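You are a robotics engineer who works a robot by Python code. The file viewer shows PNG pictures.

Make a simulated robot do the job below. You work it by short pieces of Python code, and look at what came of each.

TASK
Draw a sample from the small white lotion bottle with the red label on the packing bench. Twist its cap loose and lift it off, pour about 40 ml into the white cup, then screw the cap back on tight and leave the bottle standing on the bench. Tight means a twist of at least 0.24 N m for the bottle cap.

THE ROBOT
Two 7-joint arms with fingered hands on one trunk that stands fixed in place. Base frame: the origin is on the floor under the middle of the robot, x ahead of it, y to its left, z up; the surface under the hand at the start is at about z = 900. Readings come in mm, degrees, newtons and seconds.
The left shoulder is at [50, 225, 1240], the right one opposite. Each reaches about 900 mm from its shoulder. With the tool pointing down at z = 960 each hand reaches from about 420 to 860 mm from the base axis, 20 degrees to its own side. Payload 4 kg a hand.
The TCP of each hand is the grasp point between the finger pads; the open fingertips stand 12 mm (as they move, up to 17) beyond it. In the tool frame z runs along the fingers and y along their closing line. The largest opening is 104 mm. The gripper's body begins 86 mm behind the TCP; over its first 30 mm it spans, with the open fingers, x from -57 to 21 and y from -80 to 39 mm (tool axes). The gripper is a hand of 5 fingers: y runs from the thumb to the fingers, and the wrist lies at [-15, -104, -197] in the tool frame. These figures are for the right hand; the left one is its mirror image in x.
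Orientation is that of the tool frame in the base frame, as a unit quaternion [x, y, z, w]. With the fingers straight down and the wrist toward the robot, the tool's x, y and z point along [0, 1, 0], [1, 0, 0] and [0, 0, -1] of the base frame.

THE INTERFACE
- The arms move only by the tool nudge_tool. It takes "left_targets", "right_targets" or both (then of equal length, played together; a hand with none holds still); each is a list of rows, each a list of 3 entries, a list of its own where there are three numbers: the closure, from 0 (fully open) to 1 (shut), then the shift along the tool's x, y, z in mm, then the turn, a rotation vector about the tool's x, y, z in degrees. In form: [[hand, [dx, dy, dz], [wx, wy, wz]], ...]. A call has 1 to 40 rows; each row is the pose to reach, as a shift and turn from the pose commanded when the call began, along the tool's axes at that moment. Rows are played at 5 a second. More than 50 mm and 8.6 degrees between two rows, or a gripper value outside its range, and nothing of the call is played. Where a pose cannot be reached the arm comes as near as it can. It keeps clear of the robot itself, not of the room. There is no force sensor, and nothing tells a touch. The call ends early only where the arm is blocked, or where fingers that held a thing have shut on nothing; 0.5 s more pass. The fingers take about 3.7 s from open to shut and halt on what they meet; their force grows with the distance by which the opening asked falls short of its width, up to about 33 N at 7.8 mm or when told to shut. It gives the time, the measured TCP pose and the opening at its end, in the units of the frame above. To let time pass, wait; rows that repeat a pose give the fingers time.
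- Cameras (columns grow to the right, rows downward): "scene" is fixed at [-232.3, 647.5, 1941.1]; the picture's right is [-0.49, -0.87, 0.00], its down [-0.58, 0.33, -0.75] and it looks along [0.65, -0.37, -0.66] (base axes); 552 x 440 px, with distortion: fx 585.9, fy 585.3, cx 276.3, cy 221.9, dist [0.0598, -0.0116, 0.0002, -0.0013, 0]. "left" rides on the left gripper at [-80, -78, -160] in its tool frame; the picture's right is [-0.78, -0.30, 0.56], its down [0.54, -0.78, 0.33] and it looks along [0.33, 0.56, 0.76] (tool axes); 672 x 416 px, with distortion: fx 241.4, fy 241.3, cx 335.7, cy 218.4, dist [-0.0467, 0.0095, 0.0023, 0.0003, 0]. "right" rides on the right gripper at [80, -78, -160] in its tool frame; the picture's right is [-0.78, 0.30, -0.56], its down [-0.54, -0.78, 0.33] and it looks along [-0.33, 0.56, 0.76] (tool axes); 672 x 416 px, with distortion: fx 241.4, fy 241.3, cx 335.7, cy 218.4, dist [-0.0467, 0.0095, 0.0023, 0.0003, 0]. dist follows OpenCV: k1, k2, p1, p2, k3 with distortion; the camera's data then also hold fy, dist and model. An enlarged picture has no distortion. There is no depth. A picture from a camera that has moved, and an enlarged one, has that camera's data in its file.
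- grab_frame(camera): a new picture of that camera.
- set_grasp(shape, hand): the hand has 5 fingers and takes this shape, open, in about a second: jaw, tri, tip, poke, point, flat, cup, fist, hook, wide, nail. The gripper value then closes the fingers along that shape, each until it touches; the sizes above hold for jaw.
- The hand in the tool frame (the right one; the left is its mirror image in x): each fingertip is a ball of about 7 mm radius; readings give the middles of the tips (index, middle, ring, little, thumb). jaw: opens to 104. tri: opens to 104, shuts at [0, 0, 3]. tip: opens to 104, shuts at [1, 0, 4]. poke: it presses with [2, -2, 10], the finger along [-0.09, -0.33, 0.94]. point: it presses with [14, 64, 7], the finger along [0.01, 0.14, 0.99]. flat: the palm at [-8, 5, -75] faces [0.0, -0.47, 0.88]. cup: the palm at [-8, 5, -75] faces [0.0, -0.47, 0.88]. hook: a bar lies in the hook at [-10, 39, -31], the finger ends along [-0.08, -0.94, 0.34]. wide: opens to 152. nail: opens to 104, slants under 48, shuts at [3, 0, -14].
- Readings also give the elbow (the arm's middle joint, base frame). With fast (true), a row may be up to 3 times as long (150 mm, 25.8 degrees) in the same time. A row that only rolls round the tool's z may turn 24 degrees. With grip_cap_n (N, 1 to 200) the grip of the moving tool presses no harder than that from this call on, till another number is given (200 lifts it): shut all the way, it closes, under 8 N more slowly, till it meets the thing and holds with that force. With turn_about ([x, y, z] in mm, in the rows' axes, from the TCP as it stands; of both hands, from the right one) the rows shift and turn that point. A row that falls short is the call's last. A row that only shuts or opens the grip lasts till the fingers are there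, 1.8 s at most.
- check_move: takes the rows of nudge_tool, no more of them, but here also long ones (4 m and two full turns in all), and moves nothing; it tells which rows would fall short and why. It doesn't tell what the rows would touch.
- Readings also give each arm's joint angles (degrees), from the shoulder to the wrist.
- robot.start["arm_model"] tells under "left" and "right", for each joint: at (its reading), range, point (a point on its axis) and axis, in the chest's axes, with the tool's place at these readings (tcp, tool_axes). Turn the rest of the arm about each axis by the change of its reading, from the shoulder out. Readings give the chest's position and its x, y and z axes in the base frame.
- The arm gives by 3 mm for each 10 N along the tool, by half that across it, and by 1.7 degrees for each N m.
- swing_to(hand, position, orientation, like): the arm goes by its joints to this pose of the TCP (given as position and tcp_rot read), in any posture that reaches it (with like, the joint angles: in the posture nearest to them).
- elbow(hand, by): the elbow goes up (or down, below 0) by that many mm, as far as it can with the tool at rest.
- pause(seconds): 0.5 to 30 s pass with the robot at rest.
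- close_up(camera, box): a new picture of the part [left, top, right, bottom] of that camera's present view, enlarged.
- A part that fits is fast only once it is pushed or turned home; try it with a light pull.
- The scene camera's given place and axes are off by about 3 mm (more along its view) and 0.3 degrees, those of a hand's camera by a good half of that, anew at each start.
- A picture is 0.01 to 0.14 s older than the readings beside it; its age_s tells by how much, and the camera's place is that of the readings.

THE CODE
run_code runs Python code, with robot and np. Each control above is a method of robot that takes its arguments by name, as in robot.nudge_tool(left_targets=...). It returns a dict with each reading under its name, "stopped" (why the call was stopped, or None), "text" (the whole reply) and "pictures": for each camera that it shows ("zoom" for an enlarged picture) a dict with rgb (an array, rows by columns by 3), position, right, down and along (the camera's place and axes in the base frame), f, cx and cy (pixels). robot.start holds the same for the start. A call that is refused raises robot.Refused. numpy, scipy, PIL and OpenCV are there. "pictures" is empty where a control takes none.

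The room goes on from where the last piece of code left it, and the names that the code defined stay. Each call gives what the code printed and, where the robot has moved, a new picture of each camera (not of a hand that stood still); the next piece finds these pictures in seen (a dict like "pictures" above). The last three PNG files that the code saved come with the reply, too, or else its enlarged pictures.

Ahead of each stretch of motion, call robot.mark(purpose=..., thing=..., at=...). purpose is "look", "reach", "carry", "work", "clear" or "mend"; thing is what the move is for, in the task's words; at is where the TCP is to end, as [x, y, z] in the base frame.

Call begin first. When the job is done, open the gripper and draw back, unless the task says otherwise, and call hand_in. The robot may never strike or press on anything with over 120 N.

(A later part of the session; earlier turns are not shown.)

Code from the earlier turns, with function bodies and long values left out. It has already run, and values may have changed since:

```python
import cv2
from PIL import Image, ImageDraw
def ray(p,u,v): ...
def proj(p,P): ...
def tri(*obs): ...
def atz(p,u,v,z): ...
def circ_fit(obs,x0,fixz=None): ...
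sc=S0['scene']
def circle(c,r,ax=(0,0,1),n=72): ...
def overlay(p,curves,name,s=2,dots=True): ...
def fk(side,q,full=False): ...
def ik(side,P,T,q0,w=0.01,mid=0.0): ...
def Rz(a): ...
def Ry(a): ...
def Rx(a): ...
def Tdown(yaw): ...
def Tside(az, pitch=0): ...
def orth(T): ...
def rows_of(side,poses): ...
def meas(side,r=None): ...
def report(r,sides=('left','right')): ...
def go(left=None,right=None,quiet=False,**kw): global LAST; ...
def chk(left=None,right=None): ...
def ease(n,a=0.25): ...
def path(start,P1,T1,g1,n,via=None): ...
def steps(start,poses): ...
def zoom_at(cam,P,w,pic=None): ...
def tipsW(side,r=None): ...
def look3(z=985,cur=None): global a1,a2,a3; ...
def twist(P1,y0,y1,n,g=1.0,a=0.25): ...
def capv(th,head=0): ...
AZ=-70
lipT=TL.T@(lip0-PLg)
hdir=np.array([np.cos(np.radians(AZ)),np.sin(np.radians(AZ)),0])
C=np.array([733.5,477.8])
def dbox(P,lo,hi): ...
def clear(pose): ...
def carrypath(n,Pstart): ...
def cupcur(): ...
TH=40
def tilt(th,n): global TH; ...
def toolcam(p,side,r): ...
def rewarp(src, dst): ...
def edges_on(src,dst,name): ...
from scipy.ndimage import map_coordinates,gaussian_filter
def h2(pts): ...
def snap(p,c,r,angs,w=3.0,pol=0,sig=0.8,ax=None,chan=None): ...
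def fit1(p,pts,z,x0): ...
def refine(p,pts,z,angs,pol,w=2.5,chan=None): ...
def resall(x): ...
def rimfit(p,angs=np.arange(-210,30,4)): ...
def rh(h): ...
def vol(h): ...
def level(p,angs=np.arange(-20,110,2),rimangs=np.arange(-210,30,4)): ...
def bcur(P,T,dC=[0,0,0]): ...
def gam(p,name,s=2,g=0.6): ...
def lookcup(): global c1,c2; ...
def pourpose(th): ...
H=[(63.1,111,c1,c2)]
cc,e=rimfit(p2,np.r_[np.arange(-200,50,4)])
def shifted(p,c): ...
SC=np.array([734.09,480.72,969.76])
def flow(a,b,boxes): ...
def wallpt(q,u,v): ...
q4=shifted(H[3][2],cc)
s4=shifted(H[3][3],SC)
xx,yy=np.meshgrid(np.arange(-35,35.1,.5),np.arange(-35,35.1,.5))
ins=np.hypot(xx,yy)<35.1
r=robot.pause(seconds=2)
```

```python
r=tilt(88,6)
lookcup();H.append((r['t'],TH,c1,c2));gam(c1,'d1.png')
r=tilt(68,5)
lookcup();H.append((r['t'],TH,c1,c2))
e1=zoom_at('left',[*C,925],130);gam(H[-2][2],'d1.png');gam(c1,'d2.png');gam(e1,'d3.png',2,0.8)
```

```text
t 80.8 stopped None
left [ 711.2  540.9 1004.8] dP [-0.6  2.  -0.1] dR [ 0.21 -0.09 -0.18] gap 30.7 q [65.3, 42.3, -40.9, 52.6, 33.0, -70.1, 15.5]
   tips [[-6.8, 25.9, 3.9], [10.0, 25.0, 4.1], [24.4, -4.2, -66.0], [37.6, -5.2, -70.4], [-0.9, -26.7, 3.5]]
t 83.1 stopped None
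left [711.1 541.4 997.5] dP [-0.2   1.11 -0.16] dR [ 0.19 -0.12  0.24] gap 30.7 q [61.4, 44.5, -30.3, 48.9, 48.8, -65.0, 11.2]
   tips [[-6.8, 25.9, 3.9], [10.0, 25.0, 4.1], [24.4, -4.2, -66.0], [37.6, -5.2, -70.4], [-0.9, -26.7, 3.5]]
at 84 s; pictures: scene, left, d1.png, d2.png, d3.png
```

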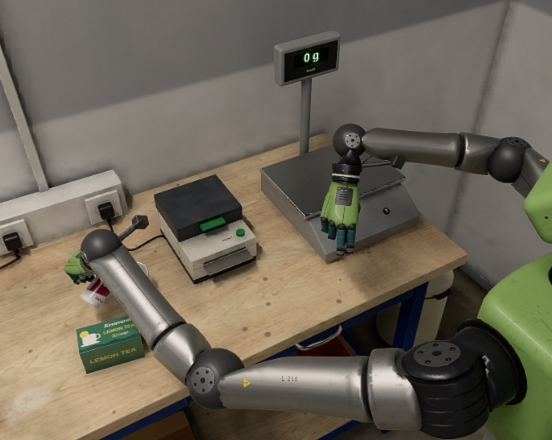

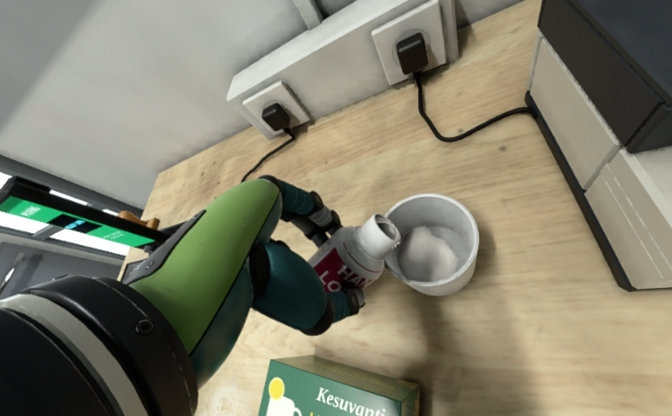

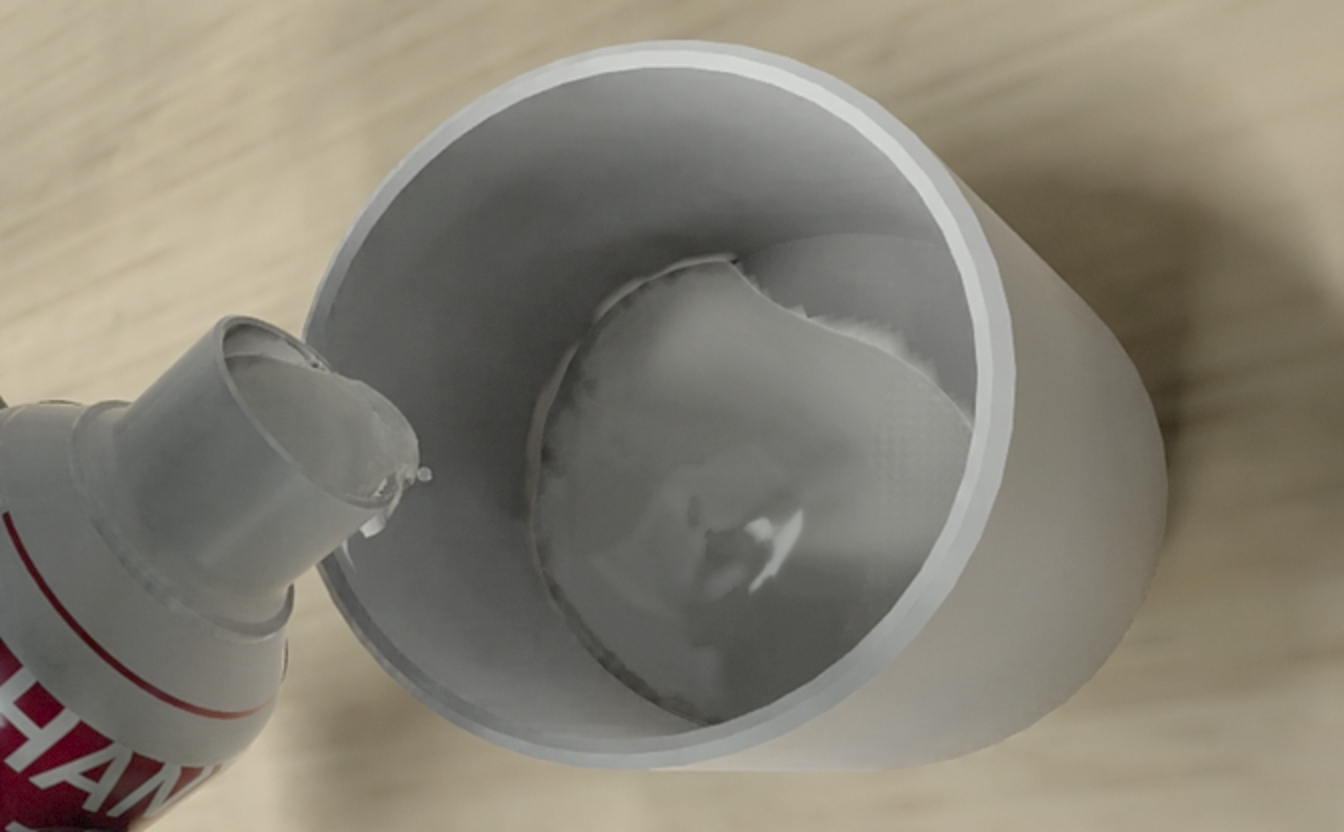

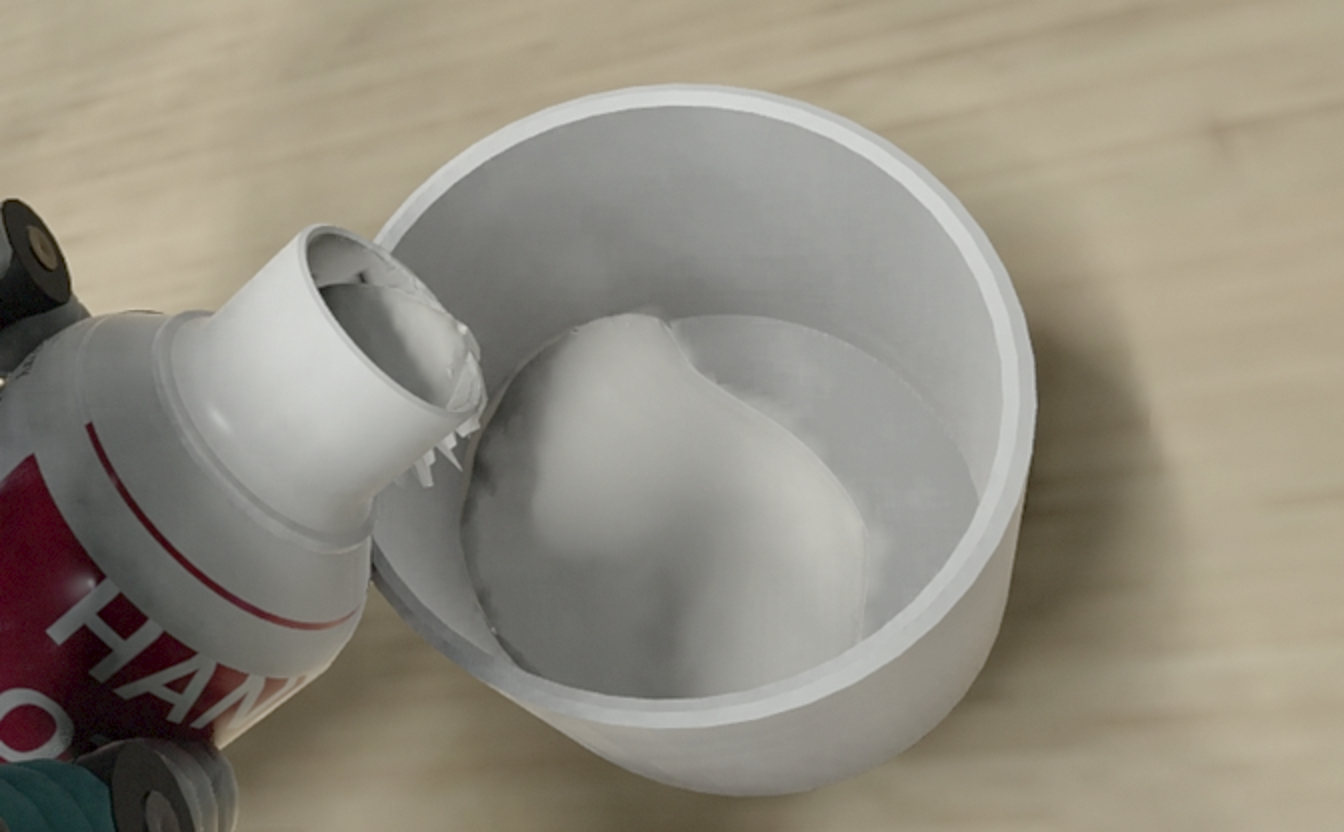

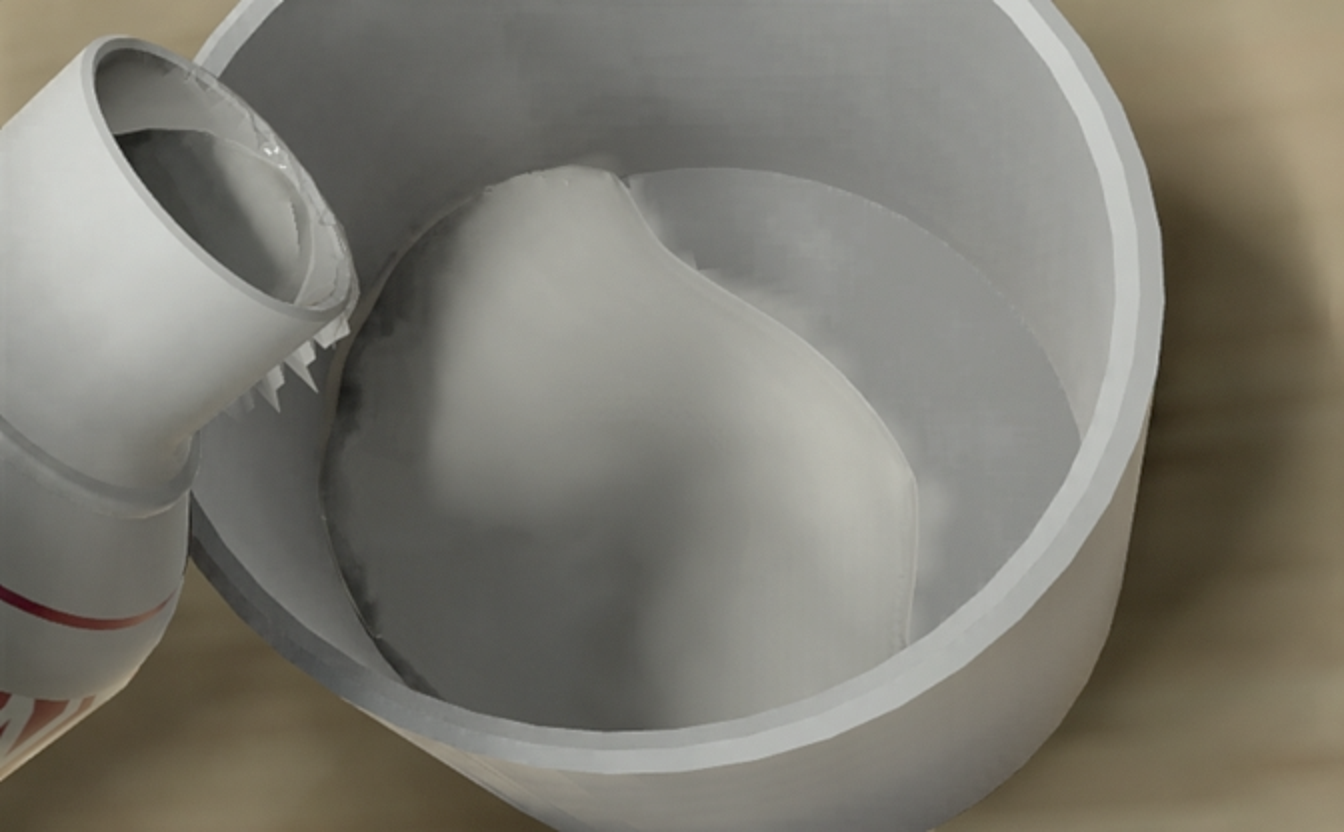

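```python
c88,e=rimfit(H[-2][2]);print(c88,e);c68,e=rimfit(H[-1][2]);print(c68,e)
q88=shifted(H[-2][2],c88);q68=shifted(H[-1][2],c68);qe=shifted(e1,c68)
print(q88['position'],q68['position'])
print('wall88',[wallpt(q88,*p) for p in h2([(728,261),(690,266),(650,281),(610,308),(575,355),(548,420),(536,500),(545,575),(585,640),(640,692),(700,722)])])
print('wall68',[wallpt(qe,*p) for p in h2([(615,174),(575,166),(530,171),(480,192),(420,240),(370,310),(335,400),(322,490),(340,580),(385,660)])])
f88=h2([(740,272),(765,297),(810,321),(870,346),(920,372),(968,425)])
f68=h2([(630,195),(660,242),(700,273),(780,325),(850,383),(895,440),(917,490),(915,570),(907,640)])
for z in (0,3,6):
    print(z,[atz(q88,*p,z)[:2].round(1).tolist() for p in f88])
    print(z,[atz(qe,*p,z)[:2].round(1).tolist() for p in f68])
print('crater',[atz(q88,*h2([(735,535)])[0],z).round(1) for z in (8,12,16)])
def ortho(q,z,g=0.7,n=500):
    a=np.linspace(40,-40,n);Xg,Yg=np.meshgrid(a,a,indexing='ij')
    uv=proj(q,np.stack([Xg.ravel(),Yg.ravel(),np.full(n*n,z)],1)).astype(np.float32).reshape(n,n,2)
    im=cv2.remap(np.array(q['rgb']),uv[...,0],uv[...,1],cv2.INTER_CUBIC).astype(float)
    im=np.clip(im/np.percentile(im[150:350,100:400],99.5),0,1)**g*255;im=im.astype(np.uint8)
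    for k in range(-30,31,10):
        for j in range(-30,31,10): cv2.circle(im,(int((40-j)/80*n),int((40-k)/80*n)),1,(255,0,0),-1)
    return im
Image.fromarray(np.hstack([ortho(q88,12),ortho(qe,12),ortho(shifted(H[4][2],cc),12)])).save('o.png')
```

```text
[733.46 477.78 970.98] 0.01494985575502028
[732.27 477.48 970.62] 0.01485970373449419
[-55.16 -72.48 238.32] [-74.37 -20.98 262.18]
wall88 [(8, 0.0), (14, 4.6), (22, 7.9), (33, 10.1), (46, 10.3), (63, 10.4), (83, 11.7), (102, 14.3), (119, 13.8), (136, 14.1), (149, 12.4)]
wall68 [(4, 1.1), (10, 5.9), (17, 8.9), (26, 10.4), (40, 10.7), (55, 10.2), (72, 10.3), (89, 13.1), (106, 15.3), (123, 18.5)]
0 [[32.5, 3.5], [27.7, 1.0], [22.4, -3.9], [16.6, -10.4], [11.3, -15.3], [2.8, -19.0]]
0 [[32.6, 1.6], [26.7, -0.6], [22.5, -4.0], [15.6, -10.7], [8.4, -16.0], [2.0, -19.0], [-3.3, -20.0], [-11.1, -18.3], [-17.8, -16.3]]
3 [[31.4, 2.5], [26.7, 0.1], [21.4, -4.8], [15.6, -11.2], [10.4, -16.1], [2.1, -19.6]]
3 [[31.4, 1.3], [25.6, -0.8], [21.4, -4.2], [14.5, -10.8], [7.5, -16.1], [1.1, -19.0], [-4.1, -20.0], [-11.8, -18.3], [-18.4, -16.3]]
6 [[30.3, 1.6], [25.6, -0.8], [20.4, -5.6], [14.7, -11.9], [9.6, -16.8], [1.4, -20.3]]
6 [[30.2, 1.1], [24.4, -1.1], [20.3, -4.4], [13.5, -10.9], [6.5, -16.1], [0.2, -19.0], [-4.9, -20.0], [-12.6, -18.3], [-19.1, -16.4]]
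crater [array([-6.2,  9.9,  8. ]), array([-7. ,  8.5, 12. ]), array([-7.9,  7.1, 16. ])]
at 84 s; pictures: o.png
```

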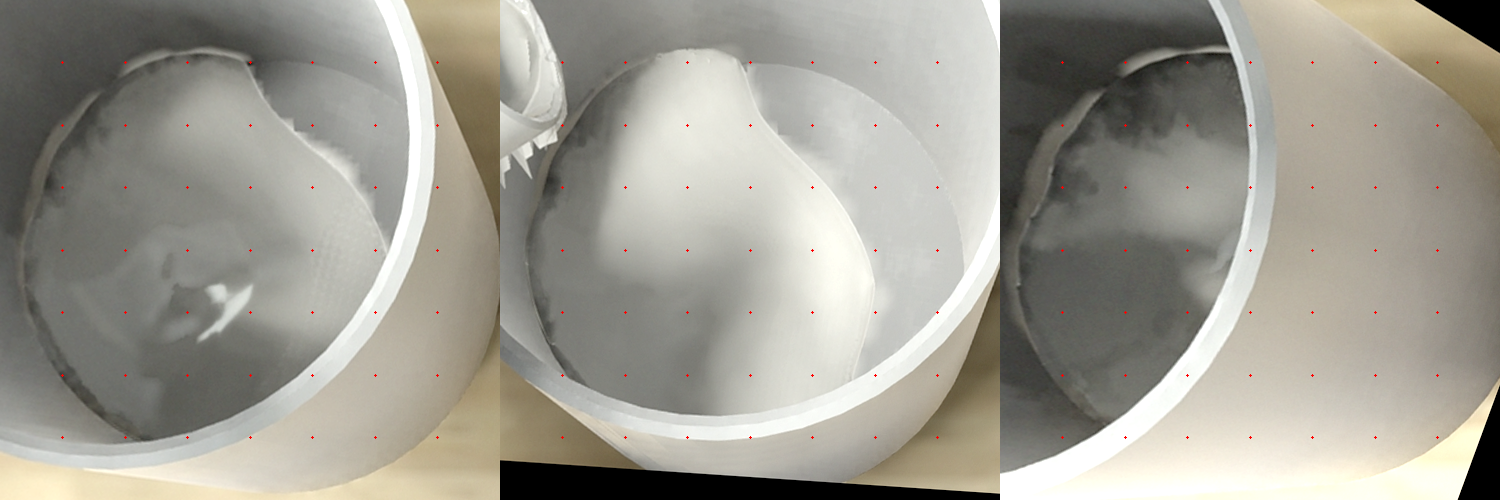

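```python
def pourpose(th):
    back=np.interp(th,[80,108],[15,-11])
    zl=np.interp(th,[30,40,50,60,70,80,90,105],[1046,1031,1018,1008,1001,997,995,991])
    T=Tside(AZ,15+th);L=np.r_[C,zl]-back*hdir
    return (L-T@lipT,T,1.0)
for th in range(70,135,10): print(th,clear(pourpose(th)),pourpose(th)[0]+pourpose(th)[1]@[-80,-78,-160])
chk([pourpose(t) for t in range(72,132,4)])
r=tilt(114,12)
lookcup();H.append((r['t'],TH,c1,c2));gam(c2,'c2.png',2,0.5)
```

```text
70 [  9.  32. 140.  55.  24.  31. 144.  86.] [ 660.44  451.95 1164.42]
80 [ 11.  34. 139.  69.  27.  36. 139.  91.] [ 670.08  425.49 1155.45]
90 [ 13.  45. 129.  84.  26.  45. 121.  95.] [ 682.44  391.52 1143.67]
100 [ 17.  57. 118.  87.  28.  53. 100.  98.] [ 694.09  359.52 1126.7 ]
110 [ 25.  71. 108.  91.  32.  61.  81. 103.] [ 704.12  331.96 1106.99]
120 [ 31.  78. 104.  91.  38.  67.  66. 109.] [ 710.41  314.69 1085.09]
130 [ 31.  84. 101.  91.  43.  72.  50. 114.] [ 715.29  301.25 1060.32]
every row is in reach
left fingertips at the last pose, as now bent (base frame): [[753.0, 504.0, 1025.0], [748.0, 513.0, 1039.0], [737.0, 460.0, 1092.0], [735.0, 462.0, 1105.0], [702.0, 488.0, 1030.0]]
t 86.5 stopped None
left [ 724.3  503.8 1024.5] dP [-0.08 -0.54 -0.12] dR [-0.15  0.01  0.15] gap 30.7 q [71.3, 33.4, -55.5, 50.3, 14.0, -79.5, 18.5]
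   tips [[-6.8, 25.9, 3.9], [10.0, 25.0, 4.1], [24.4, -4.2, -66.0], [37.6, -5.2, -70.4], [-0.9, -26.7, 3.5]]
at 87 s; pictures: scene, left, c1.png, c2.png
```

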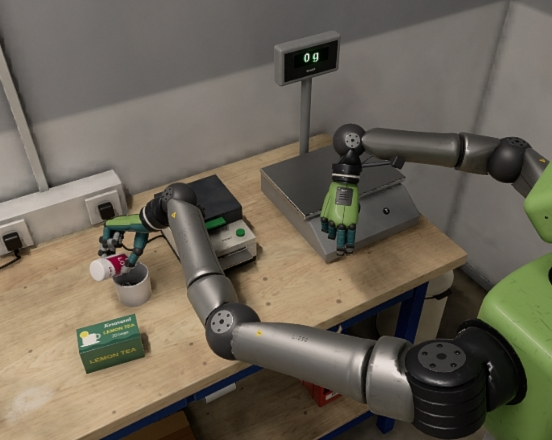

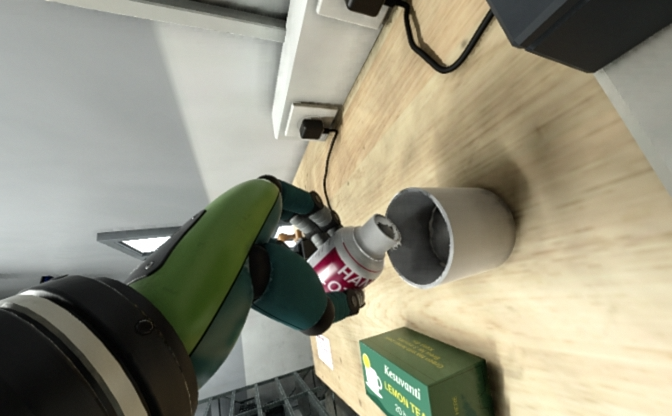

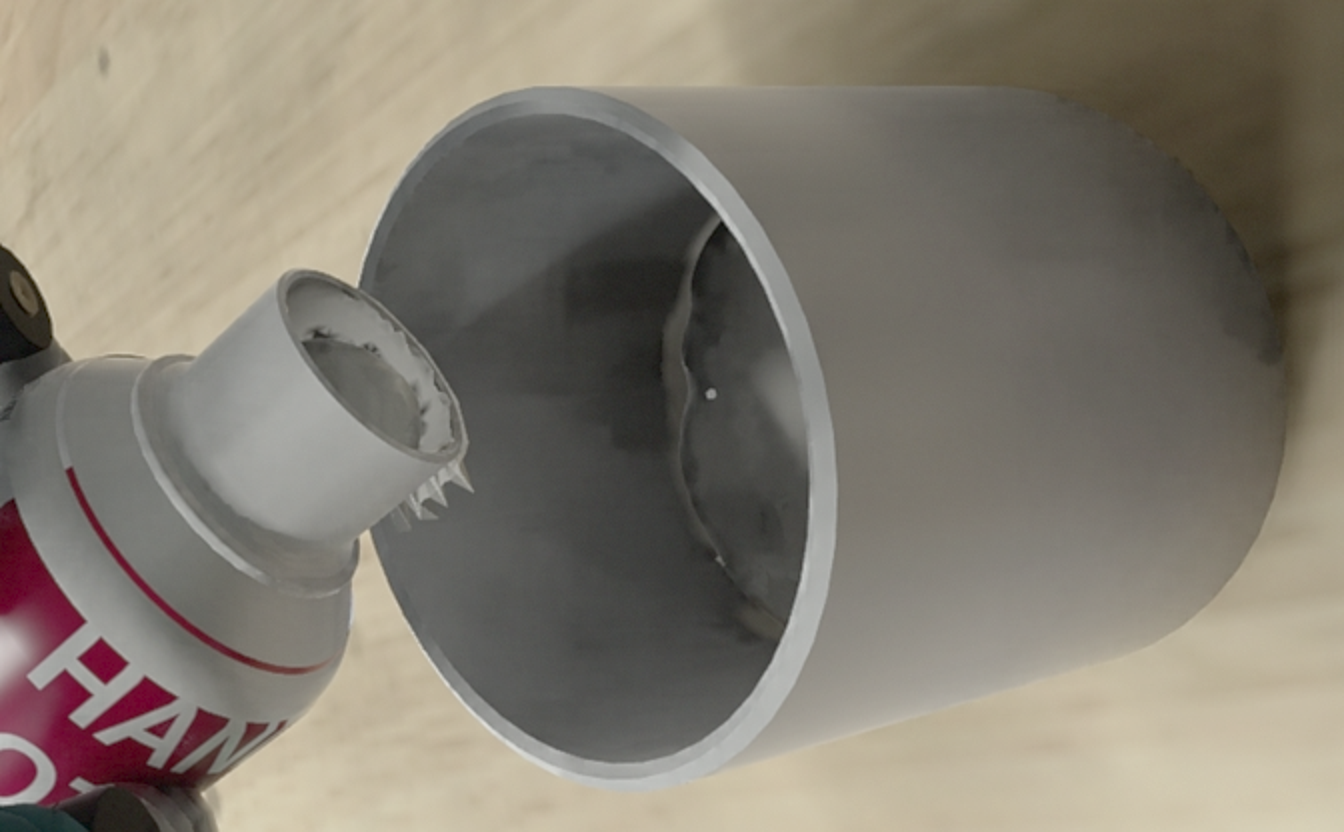

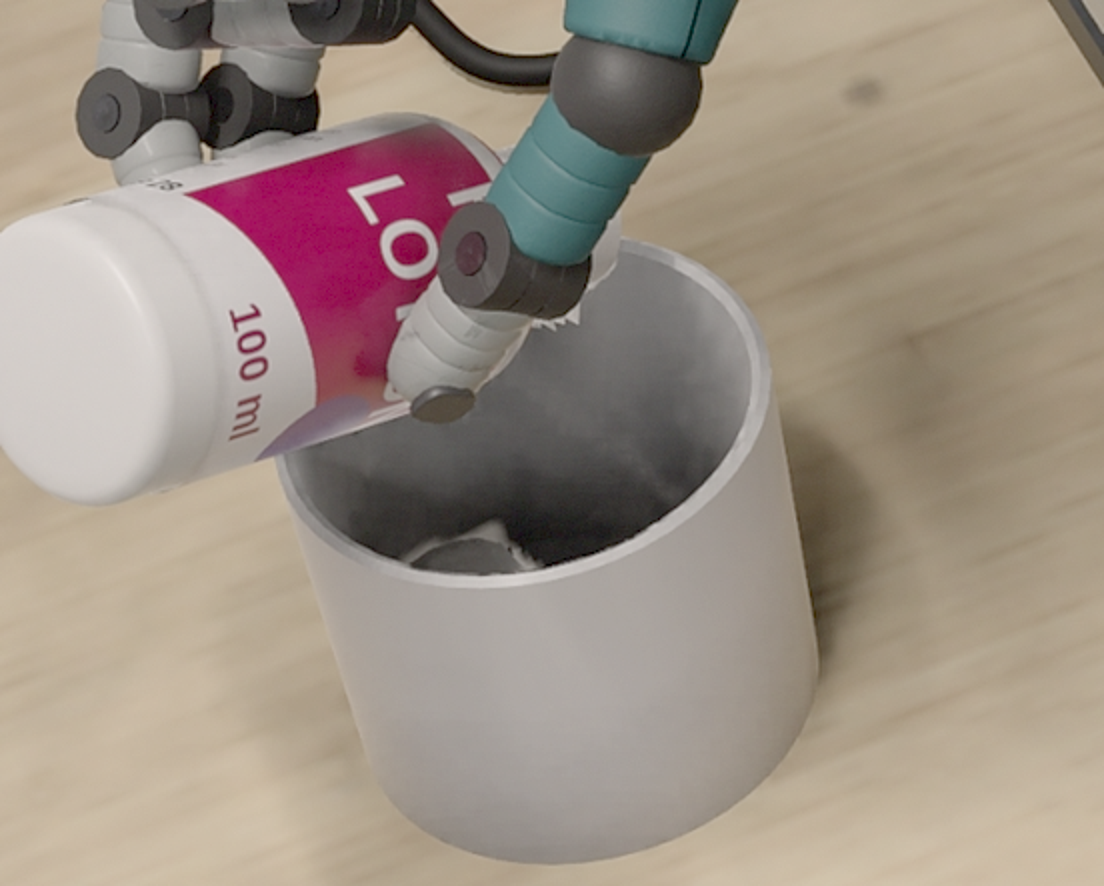

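```python
r=robot.pause(seconds=0.5);LAST=r;print(r['t'])
lookcup();H.append((r['t'],TH,c1,c2));gam(c2,'c2.png',2,0.5)
```

```text
87.7
at 88 s; pictures: scene, c1.png, c2.png
```

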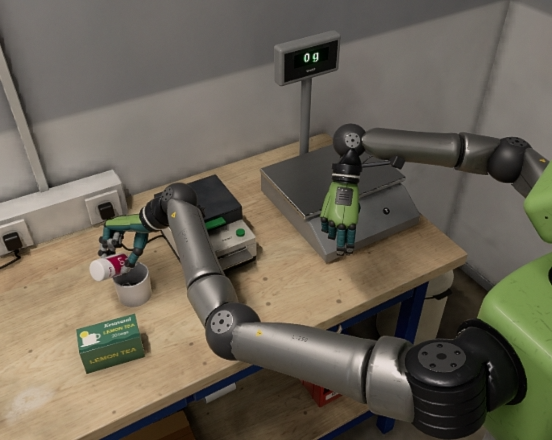

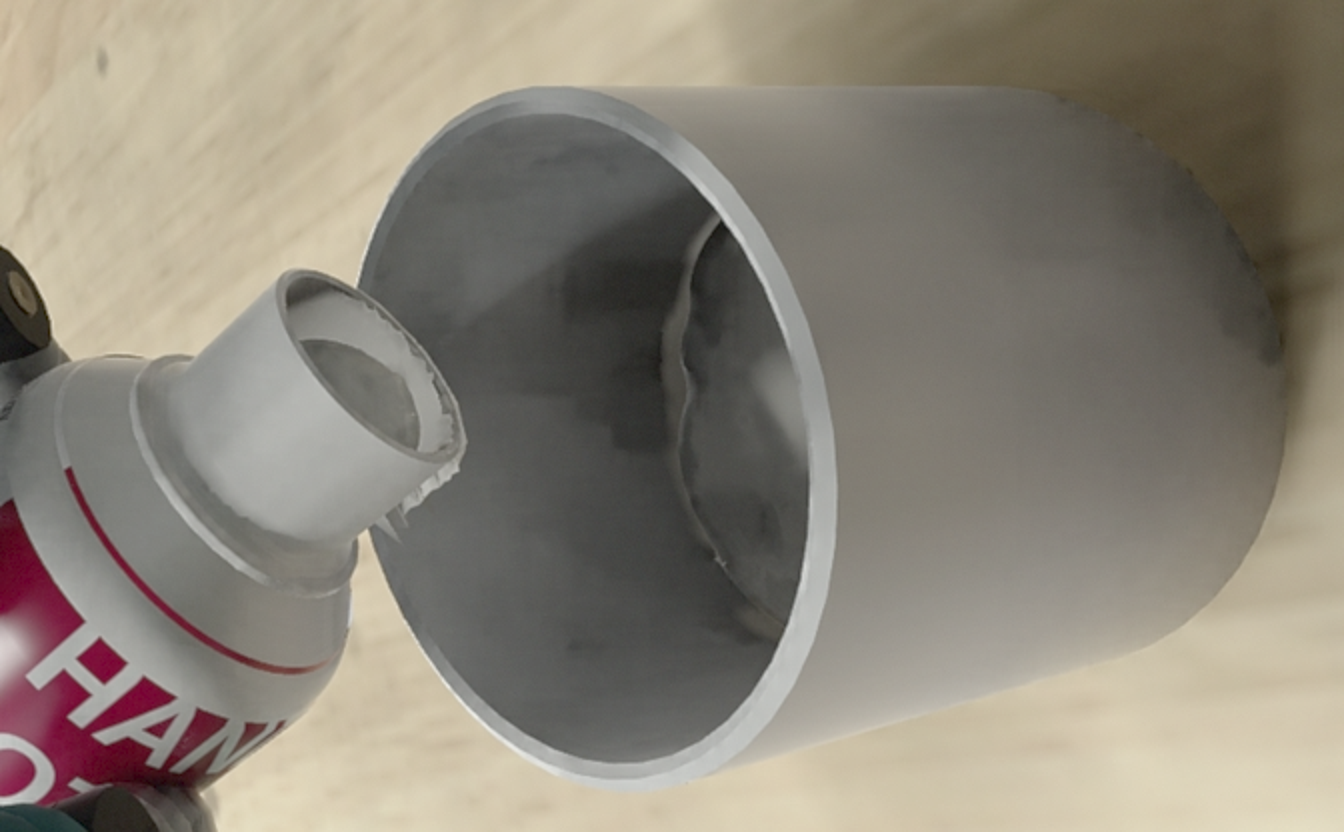

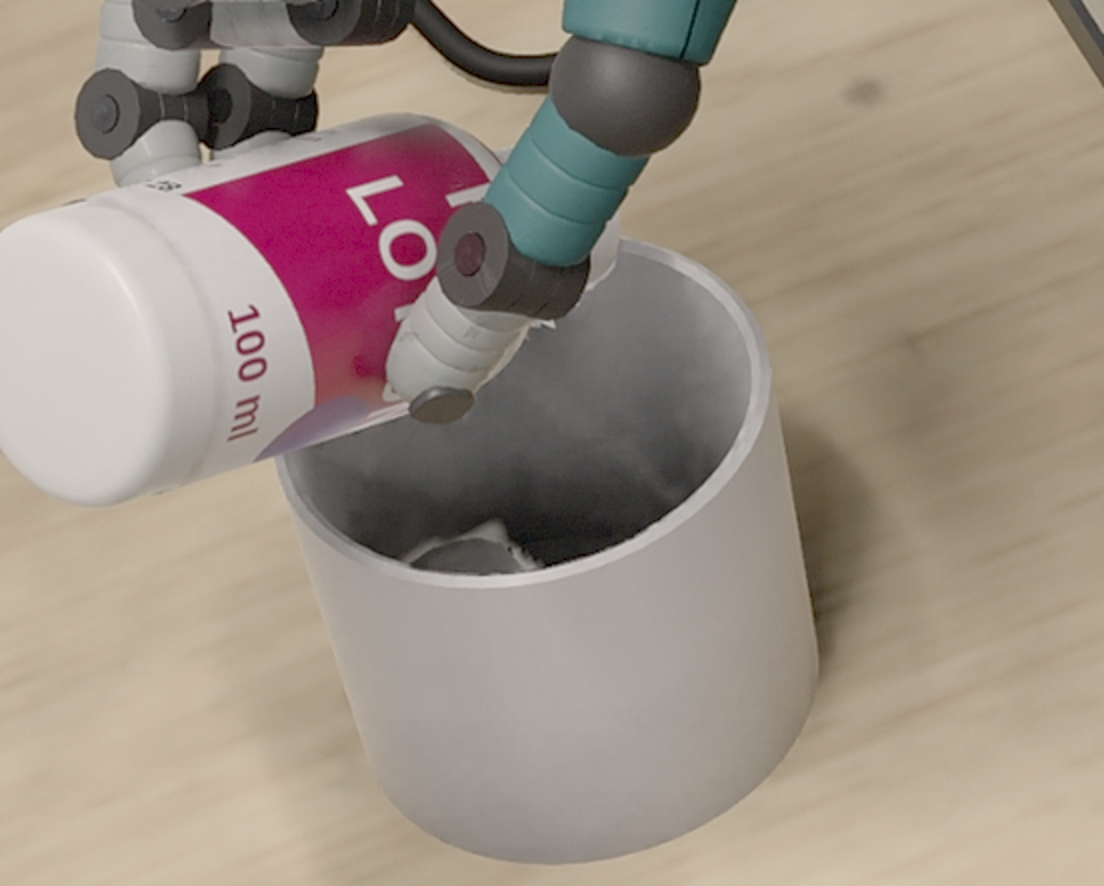

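```python
u,v=proj(sc,np.r_[C,960])[0];w=80;h_=w*440/552;SBOX=[float(u-w/2),float(v-h_/2),float(u+w/2),float(v+h_/2)]
def sshot():
    r=robot.close_up(camera='scene',box=SBOX);return r['pictures']['zoom']
def gauge(p):
    q=shifted(p,SC);im=np.array(p['rgb']).astype(float).mean(2);out=[]
    for a0 in (20,0,-10,-20,-30):
        pts=np.array([[35*np.cos(np.radians(a)),35*np.sin(np.radians(a)),h] for a in range(a0-3,a0+4) for h in (2,3,4)])
        out.append(map_coordinates(im,proj(q,pts).T[::-1],order=1).mean())
    return np.array(out)
g0=gauge(c2);print('ref',g0)
SER=[]
def change(a,b):
    d=cv2.GaussianBlur(np.abs(np.array(a['rgb']).astype(np.float32)-np.array(b['rgb'])).mean(2)[140:290,220:360],(5,5),0)
    return int((d>14).sum())
def watch(tmax=12):
    global LAST
    prev=sshot();still=0;t0=LAST['t']
    while True:
        LAST=robot.pause(seconds=0.5);p=sshot();g=gauge(p);ch=change(p,prev);prev=p
        SER.append((LAST['t'],p));print(LAST['t'],g.round(),ch)
        if (g[2:4]>g0[2:4]+10).all(): return 'full'
        still=still+1 if ch<5 else 0
        if still>=4: return 'still'
        if LAST['t']-t0>tmax: return 'time'
def sheet(ser,name):
    ims=[(255*(np.array(p['rgb'])[110:310,170:390]/255)**0.5).astype(np.uint8) for t,p in ser]
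    for im,(t,p) in zip(ims,ser): cv2.putText(im,str(t),(150,190),0,0.6,(255,0,0),2)
    while len(ims)%6: ims.append(ims[0]*0)
    Image.fromarray(np.vstack([np.hstack(ims[i:i+6]) for i in range(0,len(ims),6)])).save(name)
r=tilt(120,5)
res=watch();print(res)
if res=='full': r=tilt(88,6)
lookcup();H.append((LAST['t'],TH,c1,c2));gam(c2,'c2.png',2,0.5);sheet(SER,'ser.png')
```

```text
ref [37.23  5.63  3.91  6.57  9.3 ]
t 89.3 stopped None
left [ 725.2  501.2 1028. ] dP [-0.46  0.37 -0.52] dR [ 0.11 -0.08  0.23] gap 30.7 q [72.0, 31.4, -58.5, 48.7, 10.0, -80.9, 18.0]
   tips [[-6.8, 25.9, 3.9], [10.0, 25.0, 4.1], [24.4, -4.2, -66.0], [37.6, -5.2, -70.4], [-0.9, -26.7, 3.5]]
89.8 [38.  6.  4.  7. 10.] 853
90.4 [38.  6.  4.  7. 10.] 113
90.9 [38.  6.  4.  7. 10.] 25
91.5 [38.  6.  4.  7. 10.] 23
92.0 [38.  5.  4.  7. 10.] 12
92.5 [38.  6.  4.  7. 10.] 70
93.0 [38.  6.  4.  7. 10.] 6
93.5 [38.  5.  4.  7. 10.] 6
94.0 [38.  6.  4.  7. 10.] 0
94.5 [38.  5.  4.  7. 10.] 0
95.0 [38.  6.  4.  7. 10.] 6
95.5 [38.  5.  4.  7. 10.] 6
96.1 [38.  6.  4.  7. 10.] 0
96.6 [38.  6.  4.  7. 10.] 0
97.1 [38.  6.  4.  7. 10.] 6
97.6 [38.  6.  4.  7. 10.] 0
98.1 [38.  5.  4.  7. 10.] 6
98.6 [38.  6.  4.  7. 10.] 6
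99.1 [38.  5.  4.  7. 10.] 6
99.6 [38.  5.  4.  7. 10.] 6
100.1 [38.  6.  4.  7. 10.] 6
100.7 [38.  5.  4.  7. 10.] 6
101.2 [38.  5.  4.  7. 10.] 6
101.7 [38.  5.  4.  7. 10.] 56
time
at 102 s; pictures: scene, left, c1.png, c2.png, ser.png
```

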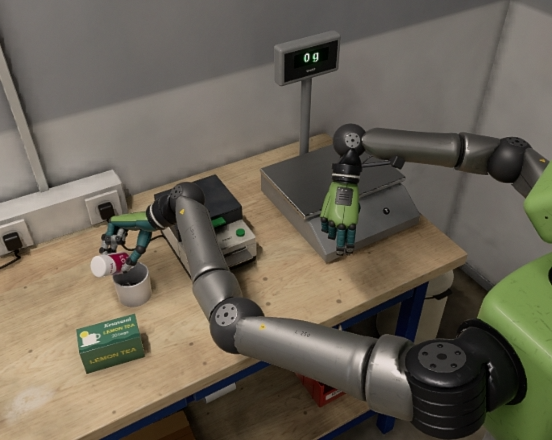

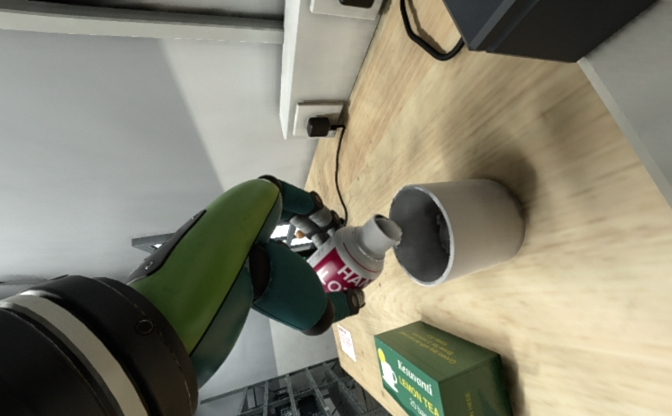

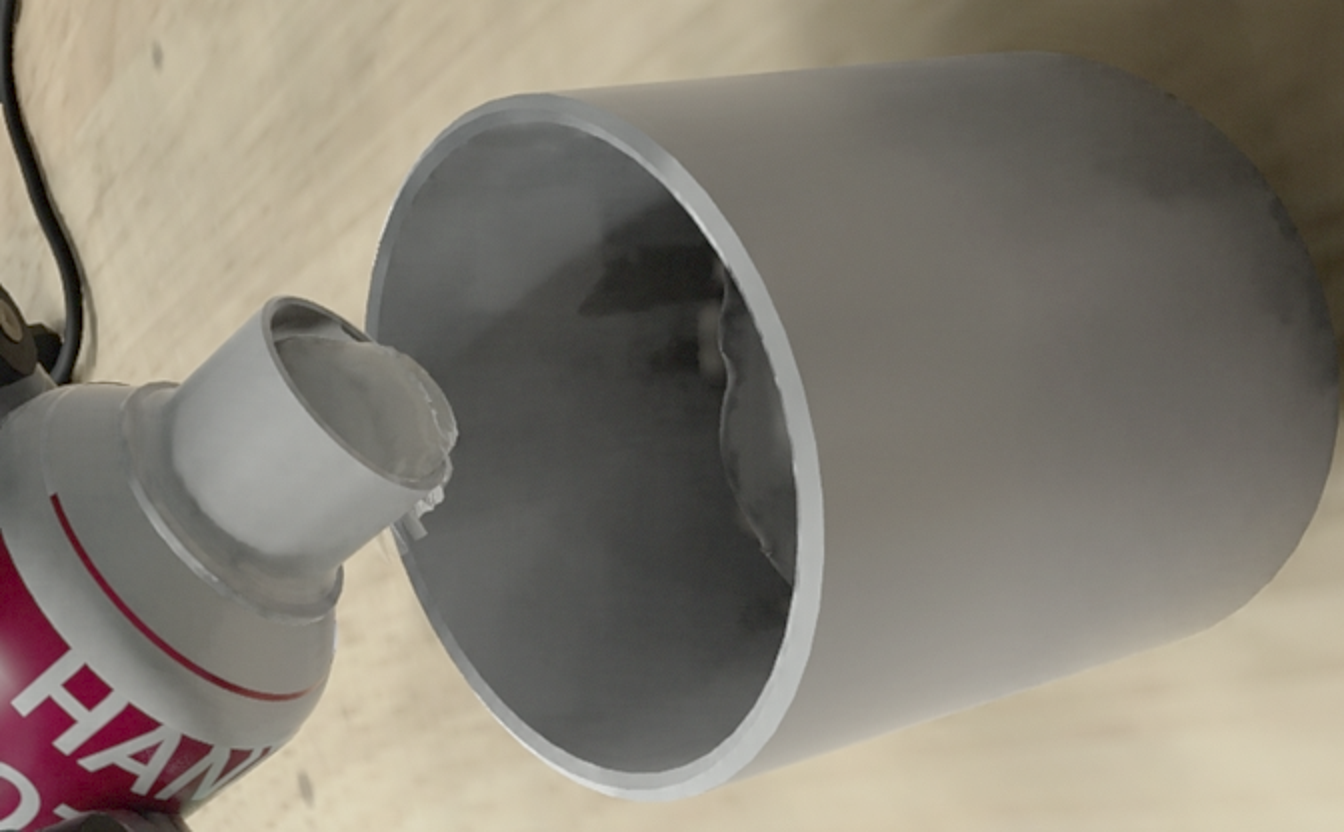

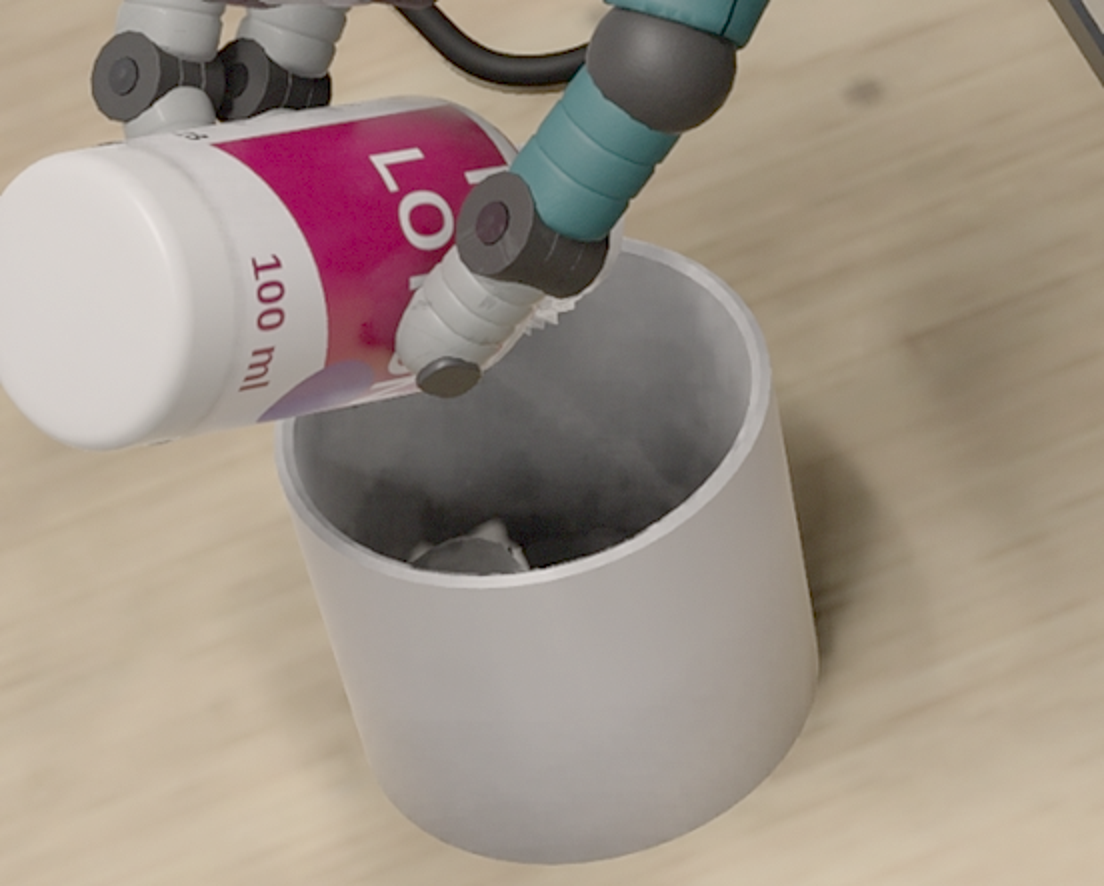

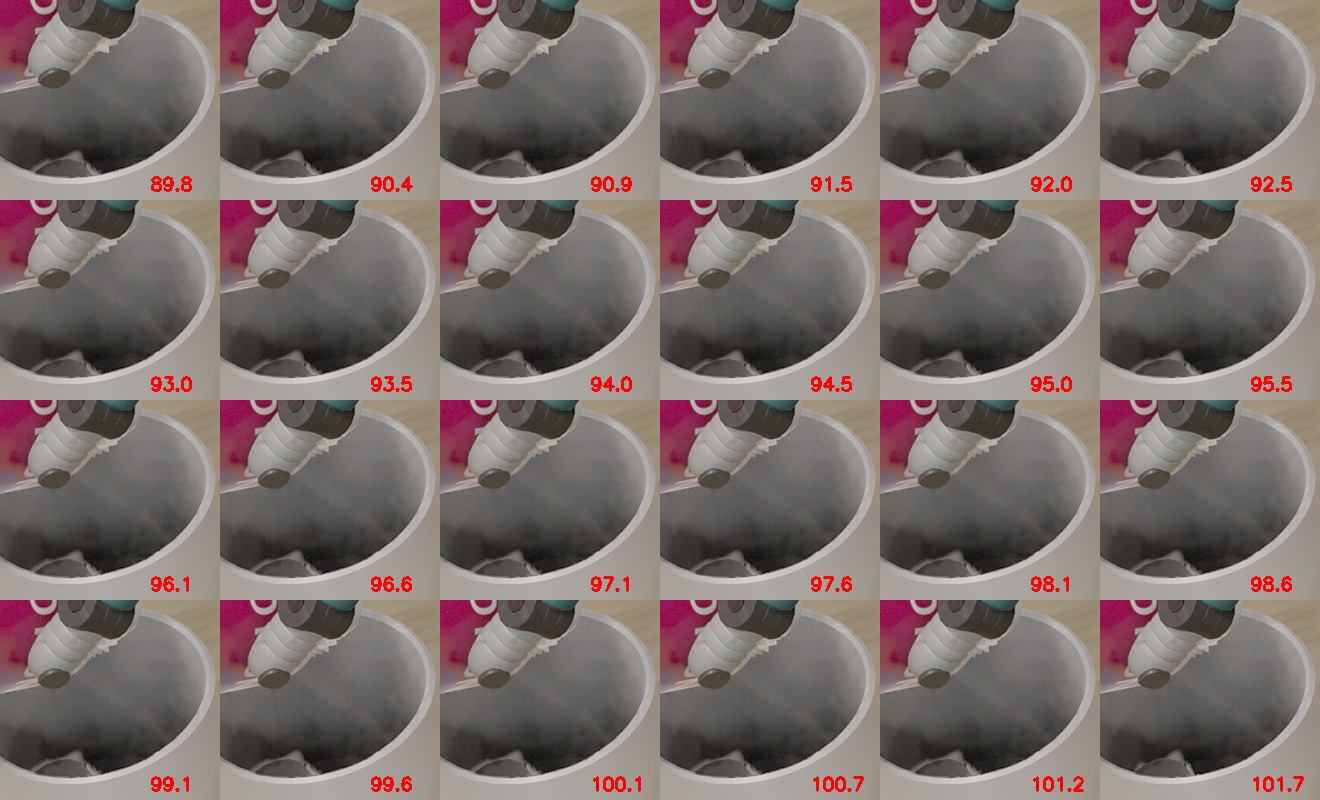

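```python
g0=gauge(c2);SER=[]
def watch(tmax=8):
    global LAST
    prev=sshot();still=0;t0=LAST['t']
    while True:
        LAST=robot.pause(seconds=0.5);p=sshot();g=gauge(p);ch=change(p,prev);prev=p
        SER.append((LAST['t'],p));print(LAST['t'],g.round(),ch)
        if (g[2:4]>g0[2:4]+10).all(): return 'full'
        still=still+1 if ch<25 else 0
        if still>=3: return 'still'
        if LAST['t']-t0>tmax: return 'time'
r=tilt(125,4)
res=watch(5);print(res)
if res=='full': r=tilt(88,7)
lookcup();H.append((LAST['t'],TH,c1,c2));gam(c2,'c2.png',2,0.5);sheet(SER,'ser.png')
```

```text
t 102.7 stopped None
left [ 727.6  497.5 1031.7] dP [ 0.78 -0.14  0.25] dR [-0.01  0.08  0.27] gap 30.7 q [72.7, 29.4, -60.9, 46.5, 7.0, -81.7, 17.3]
   tips [[-6.8, 25.9, 3.9], [10.0, 25.0, 4.1], [24.4, -4.2, -66.0], [37.6, -5.2, -70.4], [-0.9, -26.7, 3.5]]
103.2 [50.  3.  6. 10. 12.] 81
103.7 [49.  3.  6. 10. 13.] 15
104.2 [47.  3.  6. 10. 13.] 81
104.8 [49.  3.  6. 10. 13.] 80
105.3 [49.  3.  6. 10. 13.] 25
105.8 [49.  3.  6. 10. 12.] 0
106.3 [49.  3.  6. 10. 12.] 0
106.8 [49.  3.  6. 10. 13.] 0
still
at 107 s; pictures: scene, left, c1.png, c2.png, ser.png
```

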